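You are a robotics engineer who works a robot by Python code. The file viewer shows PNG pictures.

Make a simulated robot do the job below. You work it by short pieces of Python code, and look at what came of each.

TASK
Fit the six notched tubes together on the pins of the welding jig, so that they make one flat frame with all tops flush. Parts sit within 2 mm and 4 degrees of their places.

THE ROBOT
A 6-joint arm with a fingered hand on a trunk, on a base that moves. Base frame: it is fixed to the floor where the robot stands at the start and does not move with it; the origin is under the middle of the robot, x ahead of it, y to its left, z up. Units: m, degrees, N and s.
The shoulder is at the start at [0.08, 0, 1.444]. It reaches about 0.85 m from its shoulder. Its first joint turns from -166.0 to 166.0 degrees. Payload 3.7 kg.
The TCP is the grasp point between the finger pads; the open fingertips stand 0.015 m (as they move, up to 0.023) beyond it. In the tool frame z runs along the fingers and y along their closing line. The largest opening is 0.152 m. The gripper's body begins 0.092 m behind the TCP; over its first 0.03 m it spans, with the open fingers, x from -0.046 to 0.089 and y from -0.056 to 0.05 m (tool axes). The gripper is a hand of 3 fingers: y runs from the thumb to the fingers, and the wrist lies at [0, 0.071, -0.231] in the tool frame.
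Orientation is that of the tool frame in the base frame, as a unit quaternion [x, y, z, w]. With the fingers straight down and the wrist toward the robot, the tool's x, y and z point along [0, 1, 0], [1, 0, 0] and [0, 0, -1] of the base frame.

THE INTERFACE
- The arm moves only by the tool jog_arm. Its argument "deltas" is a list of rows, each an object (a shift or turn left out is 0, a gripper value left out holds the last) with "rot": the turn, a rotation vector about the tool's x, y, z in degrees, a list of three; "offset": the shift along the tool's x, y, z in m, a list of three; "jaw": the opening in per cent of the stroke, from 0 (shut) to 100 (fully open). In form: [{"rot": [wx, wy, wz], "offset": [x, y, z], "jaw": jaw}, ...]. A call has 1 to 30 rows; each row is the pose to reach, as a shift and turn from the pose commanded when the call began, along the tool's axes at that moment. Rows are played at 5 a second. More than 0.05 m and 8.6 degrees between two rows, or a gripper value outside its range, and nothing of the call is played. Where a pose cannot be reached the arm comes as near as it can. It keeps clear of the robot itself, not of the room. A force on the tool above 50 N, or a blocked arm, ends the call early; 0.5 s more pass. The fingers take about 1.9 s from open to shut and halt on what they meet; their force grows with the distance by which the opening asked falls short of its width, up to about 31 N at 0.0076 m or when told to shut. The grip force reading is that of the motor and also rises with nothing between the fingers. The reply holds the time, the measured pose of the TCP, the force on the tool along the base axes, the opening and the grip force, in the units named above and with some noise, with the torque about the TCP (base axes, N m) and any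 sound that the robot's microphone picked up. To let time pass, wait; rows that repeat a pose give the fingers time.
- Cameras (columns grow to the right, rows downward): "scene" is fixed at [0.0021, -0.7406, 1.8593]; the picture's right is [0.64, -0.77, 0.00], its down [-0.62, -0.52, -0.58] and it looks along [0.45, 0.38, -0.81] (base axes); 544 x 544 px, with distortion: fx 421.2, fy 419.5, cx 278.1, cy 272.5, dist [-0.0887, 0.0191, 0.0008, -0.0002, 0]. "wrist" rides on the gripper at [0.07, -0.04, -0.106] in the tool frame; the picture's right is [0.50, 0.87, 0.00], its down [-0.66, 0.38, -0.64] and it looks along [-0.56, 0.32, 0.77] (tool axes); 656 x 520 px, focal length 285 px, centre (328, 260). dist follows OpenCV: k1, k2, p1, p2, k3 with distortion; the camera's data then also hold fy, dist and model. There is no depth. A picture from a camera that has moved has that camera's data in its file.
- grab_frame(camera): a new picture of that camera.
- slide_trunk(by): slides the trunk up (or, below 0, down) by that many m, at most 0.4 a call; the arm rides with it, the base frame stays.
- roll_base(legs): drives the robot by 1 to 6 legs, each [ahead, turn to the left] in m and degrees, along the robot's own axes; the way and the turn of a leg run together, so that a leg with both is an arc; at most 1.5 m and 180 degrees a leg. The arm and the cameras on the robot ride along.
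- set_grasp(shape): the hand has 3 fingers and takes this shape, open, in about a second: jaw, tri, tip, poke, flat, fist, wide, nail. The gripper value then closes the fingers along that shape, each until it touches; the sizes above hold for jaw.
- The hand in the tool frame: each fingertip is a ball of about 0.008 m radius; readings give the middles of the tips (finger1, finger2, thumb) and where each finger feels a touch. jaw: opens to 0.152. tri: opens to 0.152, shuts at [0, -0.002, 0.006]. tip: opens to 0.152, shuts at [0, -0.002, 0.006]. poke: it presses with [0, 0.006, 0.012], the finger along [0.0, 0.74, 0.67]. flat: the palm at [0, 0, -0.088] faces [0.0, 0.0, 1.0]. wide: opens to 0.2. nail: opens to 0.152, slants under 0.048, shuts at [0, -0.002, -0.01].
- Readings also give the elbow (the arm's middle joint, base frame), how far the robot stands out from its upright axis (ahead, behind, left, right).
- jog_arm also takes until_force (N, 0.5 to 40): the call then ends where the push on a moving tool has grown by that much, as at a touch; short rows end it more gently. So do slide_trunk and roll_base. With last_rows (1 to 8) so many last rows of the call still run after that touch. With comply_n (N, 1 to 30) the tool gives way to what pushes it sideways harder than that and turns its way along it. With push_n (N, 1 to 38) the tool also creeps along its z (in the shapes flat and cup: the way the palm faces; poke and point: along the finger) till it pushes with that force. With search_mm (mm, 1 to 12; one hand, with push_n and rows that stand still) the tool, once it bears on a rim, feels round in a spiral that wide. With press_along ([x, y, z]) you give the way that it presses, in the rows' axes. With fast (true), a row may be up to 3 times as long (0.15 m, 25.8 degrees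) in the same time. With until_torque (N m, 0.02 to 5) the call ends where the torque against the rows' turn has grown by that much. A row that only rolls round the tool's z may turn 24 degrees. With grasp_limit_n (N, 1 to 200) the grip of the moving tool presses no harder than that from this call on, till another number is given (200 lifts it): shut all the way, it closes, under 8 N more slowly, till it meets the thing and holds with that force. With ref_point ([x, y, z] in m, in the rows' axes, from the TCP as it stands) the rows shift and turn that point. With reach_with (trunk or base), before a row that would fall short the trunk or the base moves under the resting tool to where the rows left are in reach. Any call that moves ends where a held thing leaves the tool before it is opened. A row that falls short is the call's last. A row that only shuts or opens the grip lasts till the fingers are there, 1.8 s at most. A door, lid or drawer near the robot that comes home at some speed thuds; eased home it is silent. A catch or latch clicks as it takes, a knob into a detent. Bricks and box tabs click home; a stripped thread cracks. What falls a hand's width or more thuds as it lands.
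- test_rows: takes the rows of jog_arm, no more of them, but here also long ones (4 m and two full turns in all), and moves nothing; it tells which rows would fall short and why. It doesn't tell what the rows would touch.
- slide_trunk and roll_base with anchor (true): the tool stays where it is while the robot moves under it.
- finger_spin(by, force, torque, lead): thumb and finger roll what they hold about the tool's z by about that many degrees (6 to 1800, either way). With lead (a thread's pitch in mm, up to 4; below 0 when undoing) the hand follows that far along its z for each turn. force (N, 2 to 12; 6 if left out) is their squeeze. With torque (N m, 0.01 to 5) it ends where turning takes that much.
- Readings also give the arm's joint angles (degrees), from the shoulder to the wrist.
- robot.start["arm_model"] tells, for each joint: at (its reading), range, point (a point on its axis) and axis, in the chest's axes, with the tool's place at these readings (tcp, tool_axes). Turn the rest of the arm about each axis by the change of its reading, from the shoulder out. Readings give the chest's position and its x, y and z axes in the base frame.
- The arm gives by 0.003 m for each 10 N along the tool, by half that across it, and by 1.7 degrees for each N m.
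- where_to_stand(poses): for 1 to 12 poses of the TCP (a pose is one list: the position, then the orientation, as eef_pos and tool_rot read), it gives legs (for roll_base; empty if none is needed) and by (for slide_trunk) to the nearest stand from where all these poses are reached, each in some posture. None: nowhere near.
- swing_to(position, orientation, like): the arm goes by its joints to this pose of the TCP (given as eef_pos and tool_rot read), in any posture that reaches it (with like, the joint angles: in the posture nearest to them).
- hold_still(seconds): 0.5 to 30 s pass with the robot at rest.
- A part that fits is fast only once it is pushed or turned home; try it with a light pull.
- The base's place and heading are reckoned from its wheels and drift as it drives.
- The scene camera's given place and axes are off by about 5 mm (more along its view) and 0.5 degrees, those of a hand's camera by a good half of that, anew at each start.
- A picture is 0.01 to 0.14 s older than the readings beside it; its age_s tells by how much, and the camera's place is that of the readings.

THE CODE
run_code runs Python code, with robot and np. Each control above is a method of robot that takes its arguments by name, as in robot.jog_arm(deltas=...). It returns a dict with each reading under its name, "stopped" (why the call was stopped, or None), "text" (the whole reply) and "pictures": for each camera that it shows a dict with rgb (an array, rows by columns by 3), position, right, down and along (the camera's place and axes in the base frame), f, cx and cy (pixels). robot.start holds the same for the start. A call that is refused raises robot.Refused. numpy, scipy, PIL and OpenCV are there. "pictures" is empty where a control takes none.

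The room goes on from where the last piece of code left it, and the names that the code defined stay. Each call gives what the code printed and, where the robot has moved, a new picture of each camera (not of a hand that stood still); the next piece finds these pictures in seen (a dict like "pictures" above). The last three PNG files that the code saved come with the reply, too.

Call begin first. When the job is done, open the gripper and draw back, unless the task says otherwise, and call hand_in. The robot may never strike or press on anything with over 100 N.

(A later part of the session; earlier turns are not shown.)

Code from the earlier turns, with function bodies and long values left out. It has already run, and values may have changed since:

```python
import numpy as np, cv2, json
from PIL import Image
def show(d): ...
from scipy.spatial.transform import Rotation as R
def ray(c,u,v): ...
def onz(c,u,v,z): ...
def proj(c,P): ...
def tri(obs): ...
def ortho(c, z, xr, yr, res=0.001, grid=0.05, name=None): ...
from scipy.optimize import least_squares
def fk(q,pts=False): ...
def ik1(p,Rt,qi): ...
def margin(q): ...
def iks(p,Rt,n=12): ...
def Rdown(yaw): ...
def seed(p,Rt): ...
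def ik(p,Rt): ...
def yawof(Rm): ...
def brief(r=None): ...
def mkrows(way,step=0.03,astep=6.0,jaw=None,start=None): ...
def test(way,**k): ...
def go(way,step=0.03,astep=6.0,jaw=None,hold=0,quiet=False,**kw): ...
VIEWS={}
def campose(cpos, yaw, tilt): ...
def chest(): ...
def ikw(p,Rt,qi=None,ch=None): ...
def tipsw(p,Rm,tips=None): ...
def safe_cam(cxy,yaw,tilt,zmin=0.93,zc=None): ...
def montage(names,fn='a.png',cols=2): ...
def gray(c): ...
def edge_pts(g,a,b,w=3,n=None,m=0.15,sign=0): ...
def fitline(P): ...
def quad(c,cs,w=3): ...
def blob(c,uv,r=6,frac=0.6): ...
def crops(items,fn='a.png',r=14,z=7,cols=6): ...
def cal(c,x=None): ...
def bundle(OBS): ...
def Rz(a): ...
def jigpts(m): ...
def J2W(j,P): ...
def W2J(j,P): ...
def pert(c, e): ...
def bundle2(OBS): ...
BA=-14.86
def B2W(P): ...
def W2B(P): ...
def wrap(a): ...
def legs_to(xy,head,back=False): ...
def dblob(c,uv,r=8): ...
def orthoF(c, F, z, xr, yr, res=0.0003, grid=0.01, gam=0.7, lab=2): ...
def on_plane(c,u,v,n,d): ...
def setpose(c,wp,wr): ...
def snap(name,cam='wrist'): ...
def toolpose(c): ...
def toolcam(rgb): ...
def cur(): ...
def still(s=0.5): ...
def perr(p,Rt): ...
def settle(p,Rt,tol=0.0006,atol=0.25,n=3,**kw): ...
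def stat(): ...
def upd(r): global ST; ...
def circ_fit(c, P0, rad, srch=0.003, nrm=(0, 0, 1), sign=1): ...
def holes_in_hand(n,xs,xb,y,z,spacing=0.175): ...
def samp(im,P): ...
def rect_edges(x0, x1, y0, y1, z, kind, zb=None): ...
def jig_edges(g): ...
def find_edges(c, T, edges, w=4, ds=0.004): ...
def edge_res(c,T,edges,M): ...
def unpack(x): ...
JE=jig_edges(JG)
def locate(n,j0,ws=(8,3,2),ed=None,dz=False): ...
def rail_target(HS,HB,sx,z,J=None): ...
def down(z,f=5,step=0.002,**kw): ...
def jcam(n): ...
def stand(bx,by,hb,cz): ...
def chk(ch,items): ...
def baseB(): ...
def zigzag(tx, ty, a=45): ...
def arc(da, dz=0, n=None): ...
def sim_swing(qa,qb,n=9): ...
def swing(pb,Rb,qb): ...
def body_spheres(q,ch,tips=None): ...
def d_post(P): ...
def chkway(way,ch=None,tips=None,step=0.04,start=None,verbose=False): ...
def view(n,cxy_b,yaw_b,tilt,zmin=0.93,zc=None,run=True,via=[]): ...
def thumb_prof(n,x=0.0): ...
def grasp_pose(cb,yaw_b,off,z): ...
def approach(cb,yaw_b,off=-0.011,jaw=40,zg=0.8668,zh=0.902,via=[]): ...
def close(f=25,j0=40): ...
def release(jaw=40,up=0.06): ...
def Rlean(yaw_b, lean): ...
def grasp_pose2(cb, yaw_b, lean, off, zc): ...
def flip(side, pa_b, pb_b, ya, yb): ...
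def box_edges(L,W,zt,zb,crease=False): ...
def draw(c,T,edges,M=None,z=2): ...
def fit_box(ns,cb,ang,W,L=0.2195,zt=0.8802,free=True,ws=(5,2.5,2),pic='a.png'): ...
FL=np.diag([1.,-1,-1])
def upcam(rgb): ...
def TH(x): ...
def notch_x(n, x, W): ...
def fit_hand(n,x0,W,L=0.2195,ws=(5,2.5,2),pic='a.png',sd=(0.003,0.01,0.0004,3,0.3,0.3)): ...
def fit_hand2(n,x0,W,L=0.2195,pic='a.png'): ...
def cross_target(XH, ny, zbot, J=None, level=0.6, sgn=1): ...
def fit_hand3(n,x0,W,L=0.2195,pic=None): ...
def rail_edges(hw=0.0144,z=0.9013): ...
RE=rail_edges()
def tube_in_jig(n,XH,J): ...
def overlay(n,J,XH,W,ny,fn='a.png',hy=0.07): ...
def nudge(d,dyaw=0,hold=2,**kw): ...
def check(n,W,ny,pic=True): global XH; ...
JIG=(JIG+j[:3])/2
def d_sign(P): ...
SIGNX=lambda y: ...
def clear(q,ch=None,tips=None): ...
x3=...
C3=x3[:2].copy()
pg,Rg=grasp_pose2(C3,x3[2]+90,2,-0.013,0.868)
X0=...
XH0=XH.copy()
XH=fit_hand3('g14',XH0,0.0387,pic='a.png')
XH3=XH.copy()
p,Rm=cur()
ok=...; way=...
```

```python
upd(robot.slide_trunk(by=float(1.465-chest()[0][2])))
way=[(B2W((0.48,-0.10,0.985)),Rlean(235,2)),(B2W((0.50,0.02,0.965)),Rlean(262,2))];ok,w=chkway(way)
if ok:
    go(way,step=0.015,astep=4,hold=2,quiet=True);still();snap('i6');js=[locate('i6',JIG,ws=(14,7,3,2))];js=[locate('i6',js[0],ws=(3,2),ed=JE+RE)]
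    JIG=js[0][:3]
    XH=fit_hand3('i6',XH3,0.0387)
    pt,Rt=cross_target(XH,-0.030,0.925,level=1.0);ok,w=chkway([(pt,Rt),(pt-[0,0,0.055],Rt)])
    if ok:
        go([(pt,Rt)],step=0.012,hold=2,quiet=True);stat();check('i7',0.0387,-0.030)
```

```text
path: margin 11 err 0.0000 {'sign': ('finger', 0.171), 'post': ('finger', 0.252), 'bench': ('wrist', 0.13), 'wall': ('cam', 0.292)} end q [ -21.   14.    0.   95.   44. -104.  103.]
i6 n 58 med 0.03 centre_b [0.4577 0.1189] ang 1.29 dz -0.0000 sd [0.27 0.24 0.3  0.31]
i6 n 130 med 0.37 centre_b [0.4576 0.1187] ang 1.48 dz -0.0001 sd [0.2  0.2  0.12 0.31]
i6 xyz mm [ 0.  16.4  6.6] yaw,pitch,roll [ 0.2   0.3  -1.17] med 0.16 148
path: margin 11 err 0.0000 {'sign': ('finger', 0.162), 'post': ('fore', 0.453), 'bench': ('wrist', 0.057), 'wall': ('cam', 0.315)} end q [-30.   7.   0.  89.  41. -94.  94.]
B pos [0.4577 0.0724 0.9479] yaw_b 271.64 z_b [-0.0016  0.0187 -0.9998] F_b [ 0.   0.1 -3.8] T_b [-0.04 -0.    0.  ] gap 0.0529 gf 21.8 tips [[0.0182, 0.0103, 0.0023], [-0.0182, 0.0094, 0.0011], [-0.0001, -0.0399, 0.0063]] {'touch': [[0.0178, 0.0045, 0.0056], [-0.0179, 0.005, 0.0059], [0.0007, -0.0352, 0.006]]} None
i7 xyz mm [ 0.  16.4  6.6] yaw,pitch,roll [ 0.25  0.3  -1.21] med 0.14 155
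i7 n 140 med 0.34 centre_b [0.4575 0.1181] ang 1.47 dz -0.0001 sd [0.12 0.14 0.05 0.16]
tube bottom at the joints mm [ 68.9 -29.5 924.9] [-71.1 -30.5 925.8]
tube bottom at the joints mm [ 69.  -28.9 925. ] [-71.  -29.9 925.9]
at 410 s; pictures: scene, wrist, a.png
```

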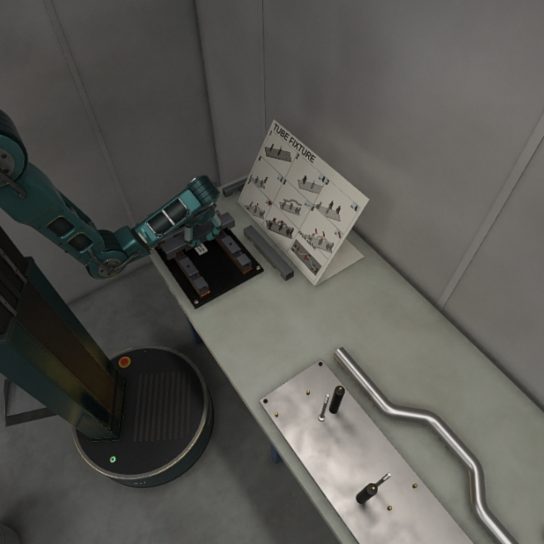

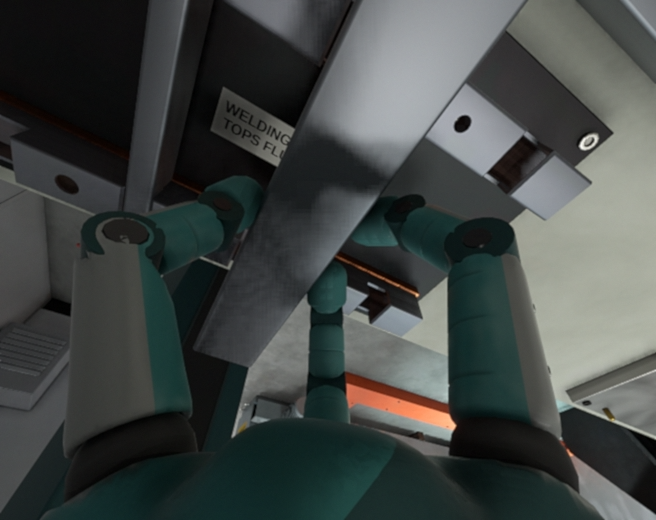

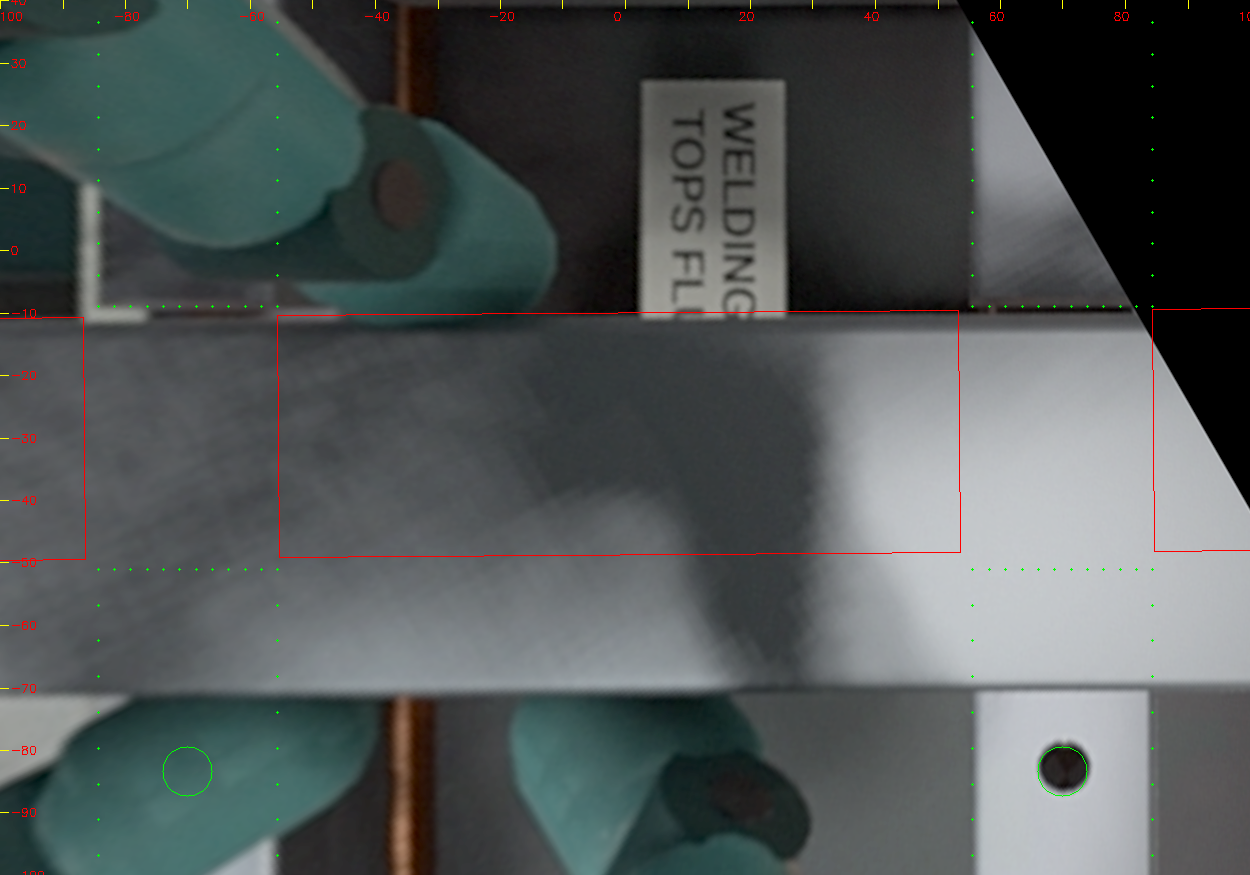

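```python
def fit_hand3(n,x0,W,L=0.2198,pic=None):
    x=np.array(x0,float);c=upcam(VIEWS[n]['rgb']);ed=box_edges(L,W,0,-0.0295);xp=x.copy();sd=np.array([0.0001,0.003,0.0004,2,1.5,1.0 if W<0.035 else 0.1])
    for w in (3,2):
        M=find_edges(c,TH(x),ed,w,0.002)
        s=least_squares(lambda x:np.r_[edge_res(c,TH(x),ed,M)*0.5,(x-xp)/sd],x,loss='soft_l1',f_scale=0.3,x_scale='jac');x=s.x
    print(n,'xyz mm',np.round(x[:3]*1000,1),'yaw,pitch,roll',np.round(x[3:],2),'med %.2f'%np.median(np.abs(s.fun)),len(M))
    if pic: Image.fromarray(draw(c,TH(x),ed,M,2)).save(pic)
    return x
def align(tag,W,ny,n=4,tol=0.00045):
    for i in range(n):
        a,b=check('%s%d'%(tag,i),W,ny);m=(a+b)/2;e=np.array([0.0001,ny])-m[:2];ey=-np.degrees(np.arctan((a[1]-b[1])/(a[0]-b[0])))
        print('  error mm',np.round(e*1000,2),'yaw %.2f'%ey)
        if np.abs(e).max()<tol and abs(ey)<0.25: return True
        if i<n-1: nudge((e[0]*0.85,e[1]*0.85,0),ey*0.85)
    return False
XH[5]=-2.1;XH[1]=0.0161
pt,Rt=cross_target(XH,-0.030,0.906,level=1.0);go([(pt,Rt)],step=0.005,hold=2,quiet=True)
ok=align('i8',0.0387,-0.0301);stat()
```

```text
i80 xyz mm [ 0.  16.8  7. ] yaw,pitch,roll [ 0.39  0.06 -2.08] med 0.17 156
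i80 n 89 med 0.35 centre_b [0.458 0.118] ang 1.49 dz -0.0002 sd [0.25 0.33 0.1  0.24]
tube bottom at the joints mm [ 71.3 -30.1 906.6] [-68.7 -30.  905.1]
tube bottom at the joints mm [ 70.8 -29.4 906.8] [-69.2 -29.2 905.3]
  error mm [-0.73 -0.8 ] yaw 0.06
i81 xyz mm [ 0.  16.8  7.1] yaw,pitch,roll [ 0.39  0.04 -2.06] med 0.17 149
i81 n 117 med 0.31 centre_b [0.4586 0.1183] ang 1.35 dz 0.0008 sd [0.16 0.35 0.06 0.23]
tube bottom at the joints mm [ 69.8 -30.3 906.7] [-70.1 -30.2 905.4]
tube bottom at the joints mm [ 68.9 -29.7 905.9] [-71.1 -29.9 904.6]
  error mm [ 1.23 -0.29] yaw -0.08
i82 xyz mm [ 0.  16.8  7.1] yaw,pitch,roll [ 0.4   0.01 -2.05] med 0.13 160
i82 n 101 med 0.56 centre_b [0.458  0.1191] ang 1.42 dz 0.0004 sd [0.23 0.33 0.09 0.29]
tube bottom at the joints mm [ 70.2 -30.4 906.7] [-69.8 -30.3 905.2]
tube bottom at the joints mm [ 69.8 -30.7 906.3] [-70.2 -30.7 904.8]
  error mm [0.29 0.65] yaw -0.00
i83 xyz mm [ 0.  16.8  7.2] yaw,pitch,roll [ 0.4   0.   -2.04] med 0.14 156
i83 n 106 med 0.50 centre_b [0.4578 0.1188] ang 1.35 dz 0.0001 sd [0.19 0.33 0.07 0.23]
tube bottom at the joints mm [ 70.2 -30.4 906.8] [-69.8 -30.3 905.3]
tube bottom at the joints mm [ 70.  -30.4 906.6] [-70.  -30.6 905.1]
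  error mm [0.14 0.39] yaw -0.08
B pos [0.4585 0.0719 0.9278] yaw_b 271.04 z_b [ 0.0102  0.0324 -0.9994] F_b [-0.3 -0.4 -3.4] T_b [-0.04 -0.02  0.  ] gap 0.0529 gf 21.8 tips [[0.0182, 0.0103, 0.0023], [-0.0182, 0.0094, 0.0011], [-0.0001, -0.0399, 0.0063]] {'touch': [[0.0174, 0.0047, 0.0067], [-0.0181, 0.0052, 0.0064], [0.0003, -0.0351, 0.0067]]} None
at 415 s; pictures: scene, wrist, a.png
```

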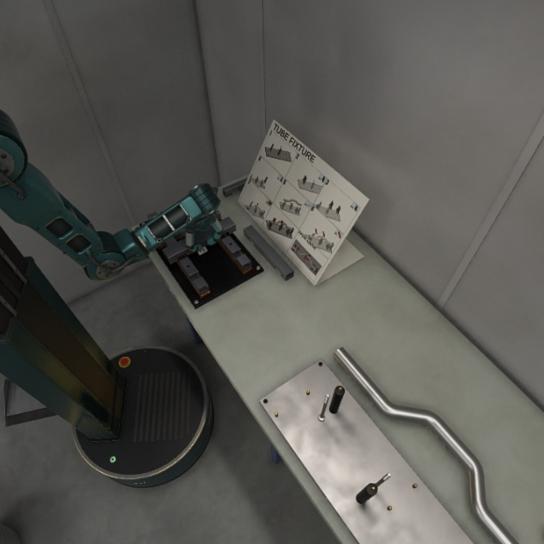

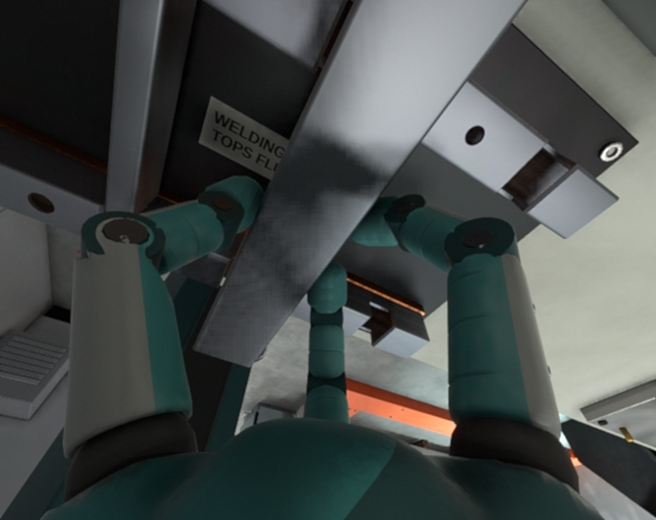

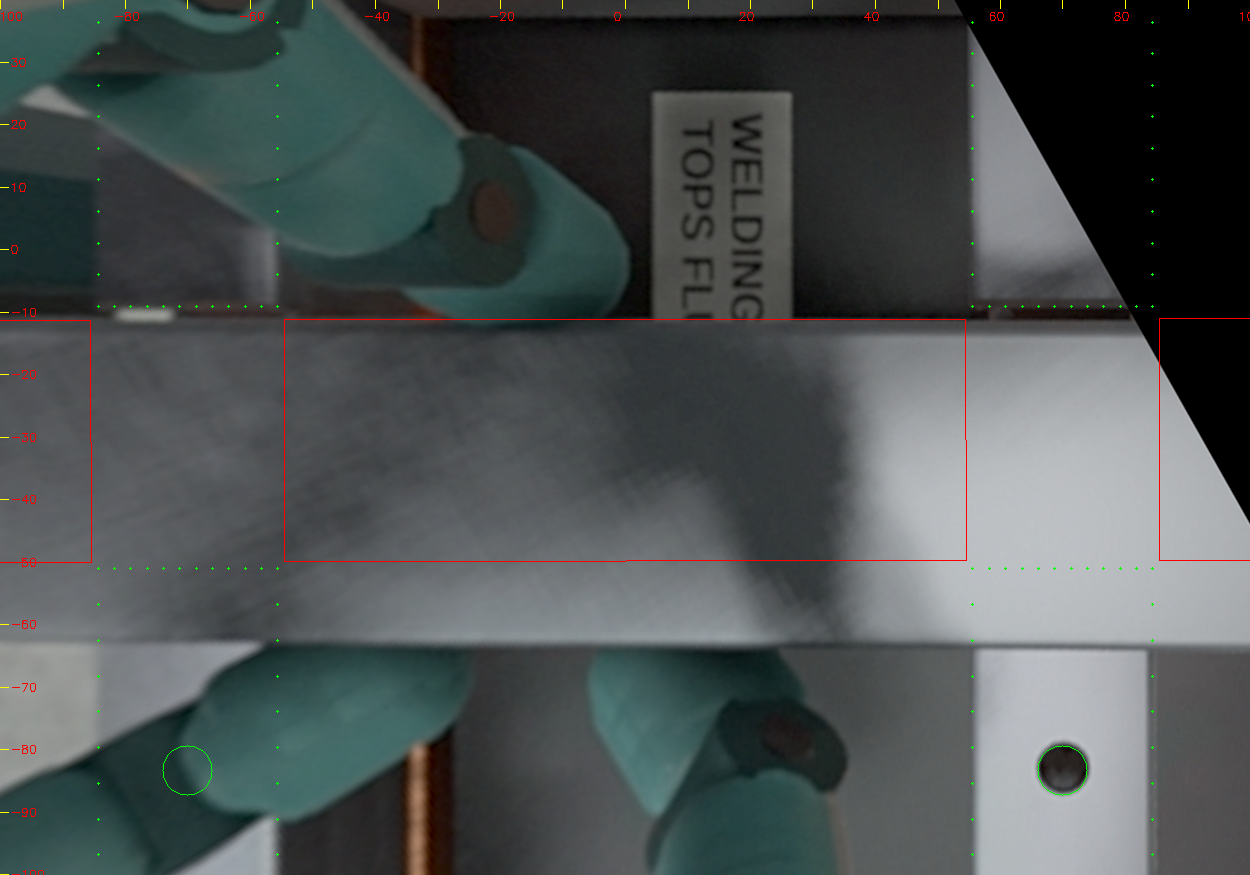

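```python
nudge((0,0.0002,-0.001));r=down(0.915,3.5,0.001);a,b=check('i9',0.0387,-0.030);stat()
if not r['stopped']:
    r=down(0.902,4,0.001);a,b=check('i10',0.0387,-0.030);stat()
    if not r['stopped']: r=down(0.890,6,0.001);a,b=check('i11',0.0387,-0.030);stat()
```

```text
B pos [0.4593 0.0717 0.9138] yaw_b 271.05 z_b [ 0.0095  0.0328 -0.9994] F_b [ 0.4  0.9 -4.2] T_b [-0.08 -0.02 -0.01] gap 0.0529 gf 22.0 tips [[0.0182, 0.0103, 0.0023], [-0.0182, 0.0094, 0.0011], [-0.0001, -0.0399, 0.0063]] {'touch': [[0.0179, 0.0038, 0.006], [-0.0176, 0.0041, 0.0057], [0.0004, -0.0354, 0.006]]} None
i9 xyz mm [ 0.  16.9  7.2] yaw,pitch,roll [ 0.41 -0.31 -2.03] med 0.16 149
i9 n 94 med 0.35 centre_b [0.4582 0.1185] ang 1.51 dz 0.0002 sd [0.15 0.23 0.06 0.19]
tube bottom at the joints mm [ 71.2 -30.5 893.3] [-68.8 -30.4 891.1]
tube bottom at the joints mm [ 70.5 -30.3 893. ] [-69.5 -30.1 890.8]
B pos [0.4594 0.0717 0.9139] yaw_b 271.05 z_b [ 0.0094  0.0329 -0.9994] F_b [ 0.2  0.4 -3.8] T_b [-0.08 -0.03 -0.02] gap 0.0529 gf 22.4 tips [[0.0182, 0.0103, 0.0023], [-0.0182, 0.0094, 0.0011], [-0.0001, -0.0399, 0.0063]] {'touch': [[0.0185, 0.0047, 0.0063], [-0.0179, 0.0053, 0.0063], [0.0005, -0.0358, 0.0057]]} None
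B pos [0.4598 0.0724 0.9017] yaw_b 271.10 z_b [ 0.0096  0.0317 -0.9995] F_b [-0.9  0.1 -3.4] T_b [-0.03 -0.05  0.02] gap 0.0525 gf 22.0 tips [[0.0167, 0.0101, 0.0019], [-0.0182, 0.0094, 0.0011], [0.0, -0.0409, 0.0062]] {'touch': [[0.0172, 0.0038, 0.0057], [-0.0172, 0.0038, 0.006], [0.0, -0.0366, 0.0062]]} None
i10 xyz mm [ 0.  17.2  7.2] yaw,pitch,roll [ 0.45 -0.04 -2.03] med 0.15 184
i10 n 98 med 0.30 centre_b [0.4577 0.1177] ang 1.37 dz -0.0006 sd [0.19 0.13 0.09 0.16]
tube bottom at the joints mm [ 71.7 -29.4 880.9] [-68.3 -29.5 879.4]
tube bottom at the joints mm [ 71.6 -28.3 881.5] [-68.4 -28.7 879.9]
B pos [0.46   0.0725 0.9019] yaw_b 271.07 z_b [ 0.0098  0.0318 -0.9994] F_b [-0.1 -0.2 -3.5] T_b [-0.06 -0.04  0.  ] gap 0.0531 gf 21.8 tips [[0.0167, 0.0101, 0.0019], [-0.0182, 0.0094, 0.0011], [0.0, -0.0409, 0.0062]] {'touch': [[0.017, 0.004, 0.0061], [-0.0175, 0.0038, 0.0061], [0.0, -0.0355, 0.0057]]} None
B pos [0.4583 0.073  0.8946] yaw_b 271.10 z_b [ 0.0094  0.0339 -0.9994] F_b [ 1.  -0.5 -2.4] T_b [0.01 0.01 0.04] gap 0.0528 gf 22.2 tips [[0.0167, 0.0101, 0.0019], [-0.017, 0.01, 0.0009], [0.0, -0.0409, 0.0062]] {'touch': [[0.0173, 0.0039, 0.0053], [-0.0171, 0.0044, 0.0059], [-0.0003, -0.0365, 0.0062]]} stopped in row 11: the force on the tool changed by as much as was asked; the commanded pose now lies on the row's line, as far along as the tool got
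i11 xyz mm [ 0.1 17.2  7.2] yaw,pitch,roll [ 0.57  0.48 -2.04] med 0.12 184
i11 n 103 med 0.33 centre_b [0.4575 0.1193] ang 1.45 dz 0.0003 sd [0.13 0.29 0.07 0.17]
tube bottom at the joints mm [ 69.8 -28.6 873. ] [-70.2 -29.  872.8]
tube bottom at the joints mm [ 69.9 -29.1 872.8] [-70.1 -29.6 872.5]
B pos [0.4584 0.073  0.8946] yaw_b 271.10 z_b [ 0.0091  0.0338 -0.9994] F_b [ 0.3 -0.7 -2. ] T_b [0.   0.03 0.04] gap 0.0527 gf 22.1 tips [[0.0167, 0.0101, 0.0019], [-0.017, 0.01, 0.0009], [0.0, -0.0409, 0.0062]] {'touch': [[0.0169, 0.0037, 0.0059], [-0.0166, 0.004, 0.006], [0.0003, -0.0363, 0.0056]]} None
at 426 s; pictures: scene, wrist, a.png
```

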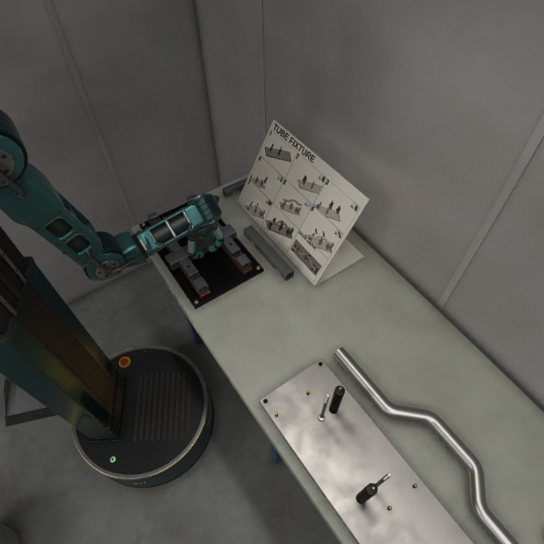

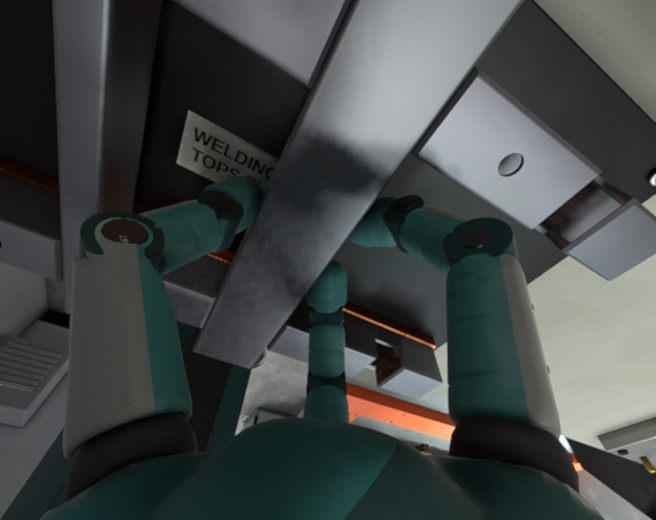

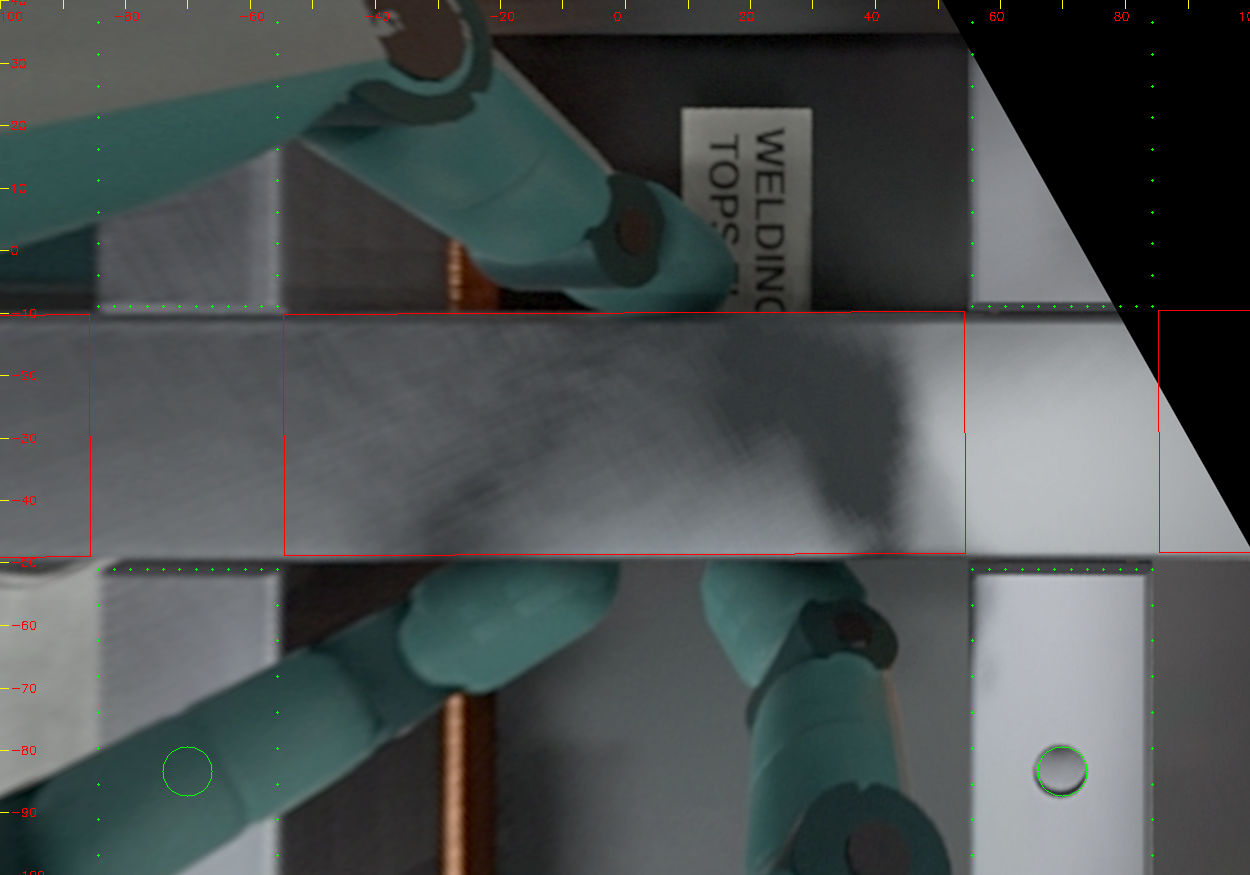

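```python
upd(robot.jog_arm(deltas=[{'jaw':47}]*3));stat();nudge((0,0.003,0),hold=1);stat()
p,Rm=cur();go([(p+[0,0,0.06],Rm)],step=0.008,quiet=True);stat()
way=[(B2W((0.42,0.0,1.03)),Rdown(235+BA))];ok,w=chkway(way)
if ok: go(way,quiet=True);print(baseB())
for st in [(0.06,0.25,0),(0.06,0.28,0),(0.07,0.22,0)]:
  for cz in (1.46,1.40,1.34):
    print(st,cz);chk(stand(*st,cz),[('pick2',(0.608,-0.025,0.874),182),('N4',(0.455,0.24,0.896),271),('N4hi',(0.455,0.24,0.95),271),('end4',(0.668,0.28,0.874),89),('mid4',(0.69,0.30,0.874),87),('N1',(0.46,0.003,0.896),91)])
```

```text
B pos [0.4591 0.0729 0.8956] yaw_b 271.10 z_b [ 0.0114  0.033  -0.9994] F_b [ 0.2 -0.2  0.6] T_b [-0.07 -0.04 -0.03] gap 0.0686 gf 0.1 tips [[0.0345, 0.0194, 0.0062], [-0.0352, 0.0194, 0.0065], [-0.0004, -0.0431, 0.006]] {'touch': [[0.0551, 0.0285, -0.0059], [-0.0549, 0.0275, -0.0081], None]} None
B pos [0.4601 0.0752 0.8979] yaw_b 271.08 z_b [ 0.0141  0.027  -0.9995] F_b [0.6 0.2 7.6] T_b [-0.25 -0.02 -0.01] gap 0.0716 gf 0.0 tips [[0.0376, 0.0221, 0.0069], [-0.0381, 0.0221, 0.0067], [-0.0004, -0.0431, 0.006]] {'touch': [[0.0554, 0.0273, -0.0033], [-0.0559, 0.0298, -0.0061], None]} None
B pos [0.4593 0.0734 0.9541] yaw_b 270.94 z_b [ 0.0101  0.0325 -0.9994] F_b [-0.5 -1.   0.1] T_b [-0.04  0.01  0.  ] gap 0.073 gf 0.1 tips [[0.0385, 0.0227, 0.0056], [-0.0387, 0.0223, 0.0059], [-0.0004, -0.0431, 0.006]] {} None
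path: margin 9 err 0.0000 {'sign': ('finger', 0.2), 'post': ('finger', 0.447), 'bench': ('wrist', 0.134), 'wall': ('cam', 0.342)} end q [ -18.    1.    0.  128.   38. -106.  133.]
[  0.0481   0.028  -28.7705]
(0.06, 0.25, 0) 1.46
   pick2 [ 35.  41.   0.  30.  35. -42. 123.] 28 OK elbow [0.34 0.11 1.22] wrist [ 0.54 -0.03  1.1 ]
   N4 [  14.    5.    0.   94.   40. -106.   84.] 9 OK elbow [0.2  0.23 1.12] wrist [0.46 0.17 1.13]
   N4hi [  14.    6.    0.  104.   43. -115.   92.] 0 OK elbow [0.21 0.23 1.12] wrist [0.46 0.17 1.18]
   end4 [-10.  50.   0.  13. -41. -72. -62.] 11 NO 0.027 elbow [0.42 0.3  1.27] wrist [0.63 0.34 1.12]
   mid4 [-12.  50.   0.  13. -40. -71. -59.] 11 NO 0.043 elbow [0.42 0.31 1.27] wrist [0.63 0.35 1.12]
   N1 [  29.   11.    0.   85.  -35.  -77. -118.] 38 OK elbow [0.23 0.2  1.13] wrist [0.46 0.07 1.13]
(0.06, 0.25, 0) 1.4
   pick2 [ 35.  35.   0.  55.  27. -59. 136.] 36 OK elbow [0.32 0.12 1.14] wrist [ 0.54 -0.03  1.1 ]
   N4 [  14.    5.    0.  106.   43. -115.   93.] 0 NO 0.003 elbow [0.21 0.23 1.06] wrist [0.45 0.17 1.13]
   N4hi [  13.    4.    0.  116.   45. -115.  101.] 0 NO 0.030 elbow [0.2  0.24 1.06] wrist [0.44 0.18 1.17]
   end4 [-11.  55.   0.  13. -40. -80. -67.] 11 NO 0.005 elbow [0.44 0.31 1.23] wrist [0.66 0.35 1.11]
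   mid4 [-12.  56.   0.  13. -39. -79. -64.] 11 NO 0.021 elbow [0.44 0.31 1.24] wrist [0.66 0.36 1.11]
   N1 [  29.   12.    0.   97.  -34.  -87. -125.] 28 OK elbow [0.23 0.2  1.07] wrist [0.46 0.07 1.13]
(0.06, 0.25, 0) 1.34
   pick2 [ 35.  34.   0.  69.  24. -71. 142.] 30 OK elbow [0.32 0.12 1.08] wrist [ 0.54 -0.03  1.1 ]
   N4 [  13.    4.    0.  117.   45. -115.  102.] 0 NO 0.033 elbow [0.2  0.24 1.  ] wrist [0.43 0.18 1.11]
   N4hi [  13.    4.    0.  126.   49. -115.  109.] 0 NO 0.059 elbow [0.2  0.24 1.  ] wrist [0.41 0.19 1.15]
   end4 [-11.  48.   0.  43. -39. -98. -81.] 17 OK elbow [0.41 0.3  1.14] wrist [0.67 0.35 1.1 ]
   mid4 [-12.  61.   0.  13. -38. -87. -68.] 11 NO 0.004 elbow [0.45 0.32 1.21] wrist [0.69 0.37 1.11]
   N1 [  29.   15.    0.  106.  -34.  -97. -132.] 18 OK elbow [0.25 0.19 1.02] wrist [0.46 0.07 1.13]
(0.06, 0.28, 0) 1.46
   pick2 [ 38.  49.   0.  14.  43. -36. 110.] 12 NO 0.007 elbow [0.36 0.11 1.26] wrist [ 0.53 -0.02  1.11]
   N4 [  19.    6.    0.   92.   40. -109.   79.] 6 OK elbow [0.21 0.26 1.12] wrist [0.46 0.17 1.13]
   N4hi [  19.    6.    0.  103.   42. -115.   88.] 0 NO 0.010 elbow [0.21 0.26 1.12] wrist [0.45 0.17 1.18]
   end4 [ -7.  50.   0.  13. -42. -70. -64.] 11 NO 0.024 elbow [0.42 0.32 1.27] wrist [0.64 0.34 1.12]
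   mid4 [ -9.  50.   0.  13. -41. -70. -61.] 11 NO 0.040 elbow [0.42 0.32 1.27] wrist [0.64 0.36 1.12]
   N1 [  33.   14.    0.   81.  -34.  -73. -120.] 42 OK elbow [0.24 0.22 1.14] wrist [0.46 0.07 1.13]
(0.06, 0.28, 0) 1.4
   pick2 [ 38.  40.   0.  46.  29. -57. 130.] 42 OK elbow [0.33 0.13 1.16] wrist [ 0.54 -0.03  1.1 ]
   N4 [  19.    6.    0.  104.   42. -115.   89.] 0 NO 0.013 elbow [0.2  0.26 1.06] wrist [0.45 0.18 1.12]
   N4hi [  17.    4.    0.  115.   44. -115.   97.] 0 NO 0.040 elbow [0.2  0.26 1.06] wrist [0.43 0.19 1.16]
   end4 [ -8.  55.   0.  13. -40. -79. -70.] 11 NO 0.002 elbow [0.44 0.32 1.23] wrist [0.67 0.35 1.11]
   mid4 [ -9.  56.   0.  13. -40. -78. -66.] 11 NO 0.018 elbow [0.44 0.33 1.24] wrist [0.67 0.36 1.11]
   N1 [  33.   15.    0.   93.  -32.  -84. -128.] 31 OK elbow [0.24 0.21 1.08] wrist [0.46 0.07 1.13]
(0.06, 0.28, 0) 1.34
   pick2 [ 38.  38.   0.  62.  26. -69. 138.] 34 OK elbow [0.33 0.13 1.09] wrist [ 0.54 -0.03  1.1 ]
   N4 [  17.    4.    0.  117.   45. -115.   97.] 0 NO 0.043 elbow [0.2  0.26 1.  ] wrist [0.43 0.19 1.1 ]
   N4hi [  18.    4.    0.  126.   48. -115.  105.] 0 NO 0.069 elbow [0.2  0.26 1.  ] wrist [0.41 0.19 1.14]
   end4 [ -8.  46.   0.  46. -40. -97. -85.] 18 OK elbow [0.41 0.32 1.13] wrist [0.67 0.35 1.1 ]
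   mid4 [ -9.  61.   0.  13. -39. -86. -71.] 11 OK elbow [0.45 0.33 1.21] wrist [0.69 0.37 1.1 ]
   N1 [  33.   17.    0.  103.  -32.  -94. -134.] 21 OK elbow [0.25 0.21 1.03] wrist [0.46 0.07 1.13]
(0.07, 0.22, 0) 1.46
   pick2 [ 33.  32.   0.  47.  29. -48. 132.] 40 OK elbow [0.33 0.11 1.19] wrist [ 0.54 -0.03  1.1 ]
   N4 [   9.    2.    0.   97.   41. -104.   88.] 11 OK elbow [0.2  0.21 1.12] wrist [0.46 0.17 1.13]
   N4hi [   9.    3.    0.  108.   43. -112.   96.] 3 OK elbow [0.2  0.21 1.12] wrist [0.46 0.17 1.18]
   end4 [-14.  50.   0.  13. -40. -74. -60.] 11 NO 0.025 elbow [0.42 0.29 1.27] wrist [0.64 0.34 1.12]
   mid4 [-15.  50.   0.  13. -39. -73. -57.] 11 NO 0.041 elbow [0.43 0.29 1.27] wrist [0.64 0.35 1.12]
   N1 [  25.    7.    0.   91.  -36.  -80. -116.] 35 OK elbow [0.22 0.19 1.13] wrist [0.46 0.07 1.13]
(0.07, 0.22, 0) 1.4
   pick2 [ 33.  29.   0.  66.  24. -62. 140.] 32 OK elbow [0.32 0.11 1.12] wrist [ 0.54 -0.03  1.1 ]
   N4 [   9.    3.    0.  109.   43. -113.   97.] 2 OK elbow [0.2  0.21 1.06] wrist [0.46 0.17 1.13]
   N4hi [   8.    3.    0.  119.   45. -115.  105.] 0 NO 0.021 elbow [0.2  0.21 1.06] wrist [0.44 0.18 1.17]
   end4 [-14.  55.   0.  13. -39. -82. -65.] 11 NO 0.003 elbow [0.44 0.29 1.23] wrist [0.67 0.35 1.11]
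   mid4 [-15.  56.   0.  13. -38. -81. -62.] 11 NO 0.020 elbow [0.44 0.3  1.24] wrist [0.67 0.36 1.11]
   N1 [  25.    8.    0.  102.  -35.  -90. -123.] 25 OK elbow [0.23 0.18 1.07] wrist [0.46 0.07 1.13]
(0.07, 0.22, 0) 1.34
   pick2 [ 33.  30.   0.  77.  22. -74. 146.] 26 OK elbow [0.32 0.11 1.06] wrist [ 0.54 -0.03  1.1 ]
   N4 [   8.    3.    0.  120.   46. -115.  106.] 0 NO 0.024 elbow [0.2  0.21 1.  ] wrist [0.44 0.18 1.11]
   N4hi [   8.    3.    0.  129.   49. -115.  113.] 0 NO 0.050 elbow [0.2  0.21 1.  ] wrist [0.42 0.18 1.15]
   end4 [ -14.   47.    0.   45.  -39. -101.  -79.] 14 OK elbow [0.41 0.29 1.13] wrist [0.67 0.35 1.1 ]
   mid4 [-15.  61.   0.  13. -38. -89. -66.] 11 NO 0.003 elbow [0.46 0.3  1.21] wrist [0.69 0.37 1.11]
   N1 [  25.   12.    0.  111.  -36. -100. -130.] 15 OK elbow [0.24 0.18 1.01] wrist [0.46 0.07 1.13]
at 433 s; pictures: scene, wrist
```

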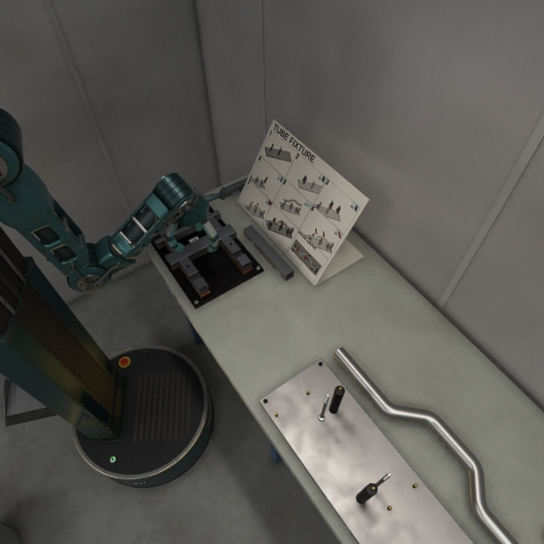

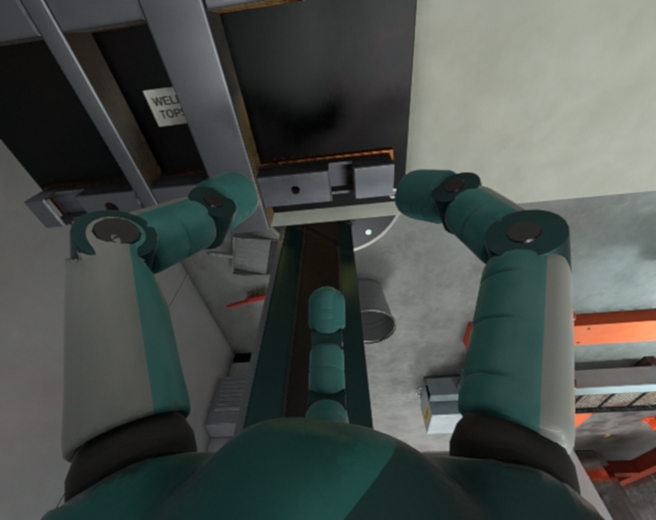

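```python
r=upd(robot.roll_base(legs=[[0,float(60-baseB()[2])]]));print(baseB(),r['stopped'])
r=upd(robot.roll_base(legs=[[0.04,0]]));print(baseB(),r['stopped']);stat()
arc(-70);stat()
upd(robot.jog_arm(deltas=[{'jaw':100}]))
upd(robot.slide_trunk(by=-0.03))
if view('e2',(0.60,-0.03),232,12,0.94):
    j=locate('e2',JIG,ws=(14,7,3,2));x2=fit_box(['e2'],(0.619,-0.024),92.6,0.029,ws=(10,4,2,2))
```

```text
[ 0.0479  0.028  58.8309] None
[ 0.0702  0.069  58.8471] None
B pos [0.1139 0.4395 1.0285] yaw_b 322.80 z_b [-0.0022 -0.0022 -1.    ] F_b [-0.2 -0.5 -0.9] T_b [0.01 0.   0.01] gap 0.073 gf 0.0 tips [[0.0385, 0.0227, 0.0056], [-0.0387, 0.0223, 0.0059], [-0.0004, -0.0431, 0.006]] {} None
t 441.7 p [0.4397 0.1255 1.0298] yaw -121.94 z [-0.005  0.005 -1.   ] F [-0.1, 0.1, -0.7] T [-0.01, 0.04, -0.01] gap 0.073 gf 0.1 q [51.5, 0.9, 0.0, 128.2, 37.8, -106.2, 133.1] STOP None
B pos [0.393  0.2345 1.0299] yaw_b 252.90 z_b [-0.0046  0.004  -1.    ] F_b [-0.1  0.1 -0.7] T_b [-0.02  0.04 -0.01] gap 0.073 gf 0.1 tips [[0.0385, 0.0227, 0.0056], [-0.0387, 0.0223, 0.0059], [-0.0004, -0.0431, 0.006]] {} None
e2 tcp_b [ 0.5438 -0.0217  0.9715]
path: margin 9 err 0.0000 {'sign': ('finger', 0.116), 'post': ('fore', 0.418), 'bench': ('upper', 0.125), 'wall': ('cam', 0.268)} end q [ 89.  19.   0.  93.  44. -93. 104.]
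e2 n 85 med 0.08 centre_b [0.4594 0.1162] ang 0.89 dz -0.0003 sd [0.51 0.16 0.1  0.43]
['e2'] centre [ 0.6205 -0.0266] ang 92.07 L 0.2196 W 0.0267 med 0.03 [115]
at 447 s; pictures: scene, wrist, a.png
```

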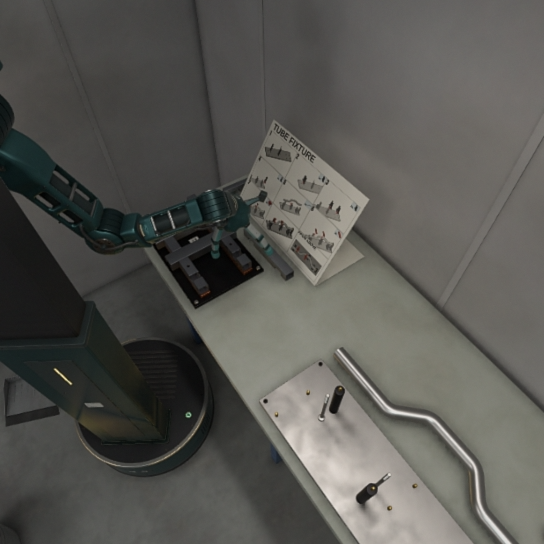

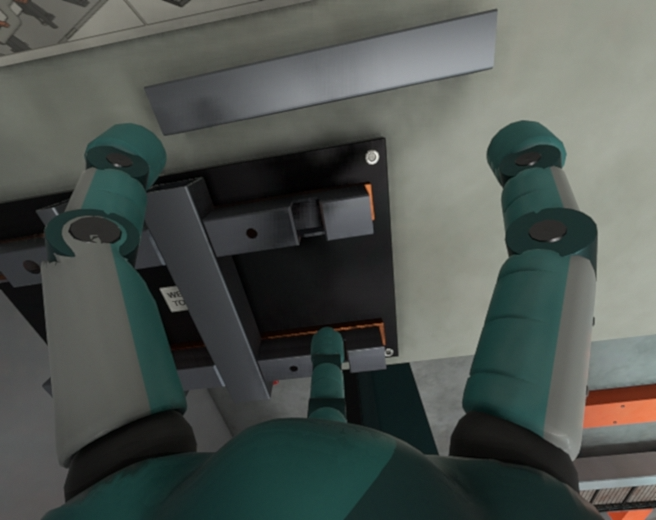

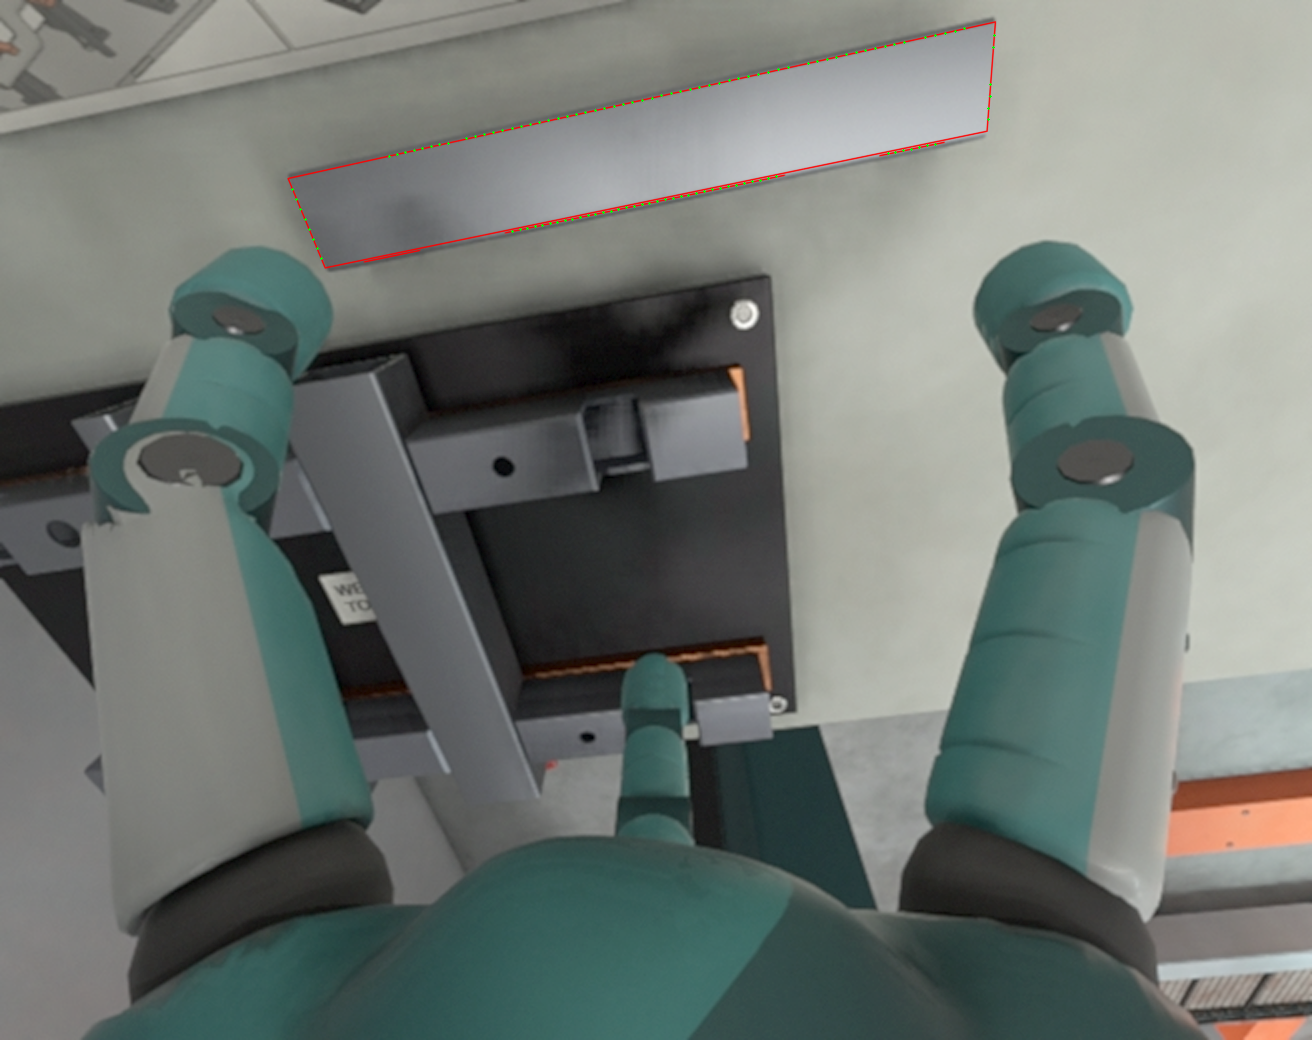

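```python
JIG=j[:3];C2=x2[:2].copy()
ok=approach(C2,x2[2]+90,off=-0.011,jaw=40,zg=0.874,zh=0.906,via=[(B2W((0.585,-0.025,0.965)),Rdown(195+BA))])
if ok:
    still();snap('g15');close(22,40);still();snap('g16');p,Rm=cur()
    r=go([(p+[0,0,0.012],Rm)],step=0.004,hold=2,quiet=True);still();stat();snap('g17')
    for n in ('g15','g16'):
        p,Rm=toolpose(VIEWS[n]);P=FL@Rm.T@(B2W((*C2,0.8802))-p);E=R.from_matrix(FL@Rm.T@Rz(x2[2]+180+BA)).as_euler('ZYX',degrees=True);print(n,'bench fit in hand',np.round(P*1000,1),E)
        X0=np.r_[P,E];XH=fit_hand(n,X0+[0,0.002*(n=='g16'),0,0,0,0],0.029,L=0.2198,ws=(9,4,2),pic=None,sd=(0.003,0.01,0.0004,3,0.2,0.2))
    XH[0]=X0[0];XH=fit_hand3('g17',XH,0.029,pic='a.png');print(notch_x('g17',XH,0.029))
```

```text
path: margin 17 err 0.0000 {'sign': ('finger', 0.014), 'post': ('fore', 0.424), 'bench': ('wrist', 0.039), 'wall': ('finger', 0.214)} end q [ 79.  30.   0.  57.  19. -50. 150.]
settle err mm [-1.7 -0.2  0.7] deg [-0.1   0.09  0.19] F [0.5, 0.4, -0.1]
B pos [ 0.6079 -0.0275  0.874 ] yaw_b 181.94 z_b [ 0.0013  0.0017 -1.    ] F_b [-0.6 -1.   0.4] T_b [-0.03 -0.01  0.01] gap 0.0599 gf 0.0 tips [[0.0328, 0.0189, 0.0066], [-0.0337, 0.0194, 0.0056], [-0.0002, -0.039, 0.0058]] {} None
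B pos [ 0.6077 -0.0276  0.8743] yaw_b 181.94 z_b [ 0.0032  0.001  -1.    ] F_b [-0.5  0.2  0.2] T_b [ 0.02 -0.06  0.01] gap 0.0412 gf 22.2 tips [[0.0126, 0.0072, 0.0014], [-0.013, 0.0082, 0.0004], [-0.0003, -0.0339, 0.006]] {'touch': [[0.0134, 0.0017, 0.0053], [-0.0134, 0.0016, 0.0059], [-0.0005, -0.0287, 0.0059]]} None
B pos [ 0.6092 -0.0275  0.8863] yaw_b 181.93 z_b [-0.0005  0.0022 -1.    ] F_b [ 0.   0.  -3.7] T_b [0.   0.03 0.  ] gap 0.0406 gf 22.5 tips [[0.0133, 0.0072, 0.0019], [-0.0134, 0.0079, 0.0024], [-0.0003, -0.0339, 0.006]] {'touch': [[0.0128, 0.0021, 0.0067], [-0.0128, 0.0026, 0.0063], [0.0004, -0.0286, 0.0066]]} None
g15 bench fit in hand [-0.6 12.6  6.2] [ 0.1309 -0.0883 -0.0833]
g15 xyz mm [ 0.8 13.   5.7] yaw,pitch,roll [ 0.18 -0.08 -0.12] med 0.12 152 notch [(np.float64(0.0541), np.float64(4.6)), (np.float64(0.0844), np.float64(10.1))]
g16 bench fit in hand [-0.6 12.8  5.9] [ 0.1281 -0.0507 -0.1831]
g16 xyz mm [-2.4 13.4  3.8] yaw,pitch,roll [ 0.09 -0.02 -0.3 ] med 0.14 137 notch [(np.float64(0.0569), np.float64(4.0)), (np.float64(0.0875), np.float64(12.0))]
g17 xyz mm [-0.6 13.5  4. ] yaw,pitch,roll [-0.14 -0.01 -0.43] med 0.08 140
[(np.float64(0.0548), np.float64(6.0)), (np.float64(0.0859), np.float64(25.3))]
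at 463 s; pictures: scene, wrist, a.png
```

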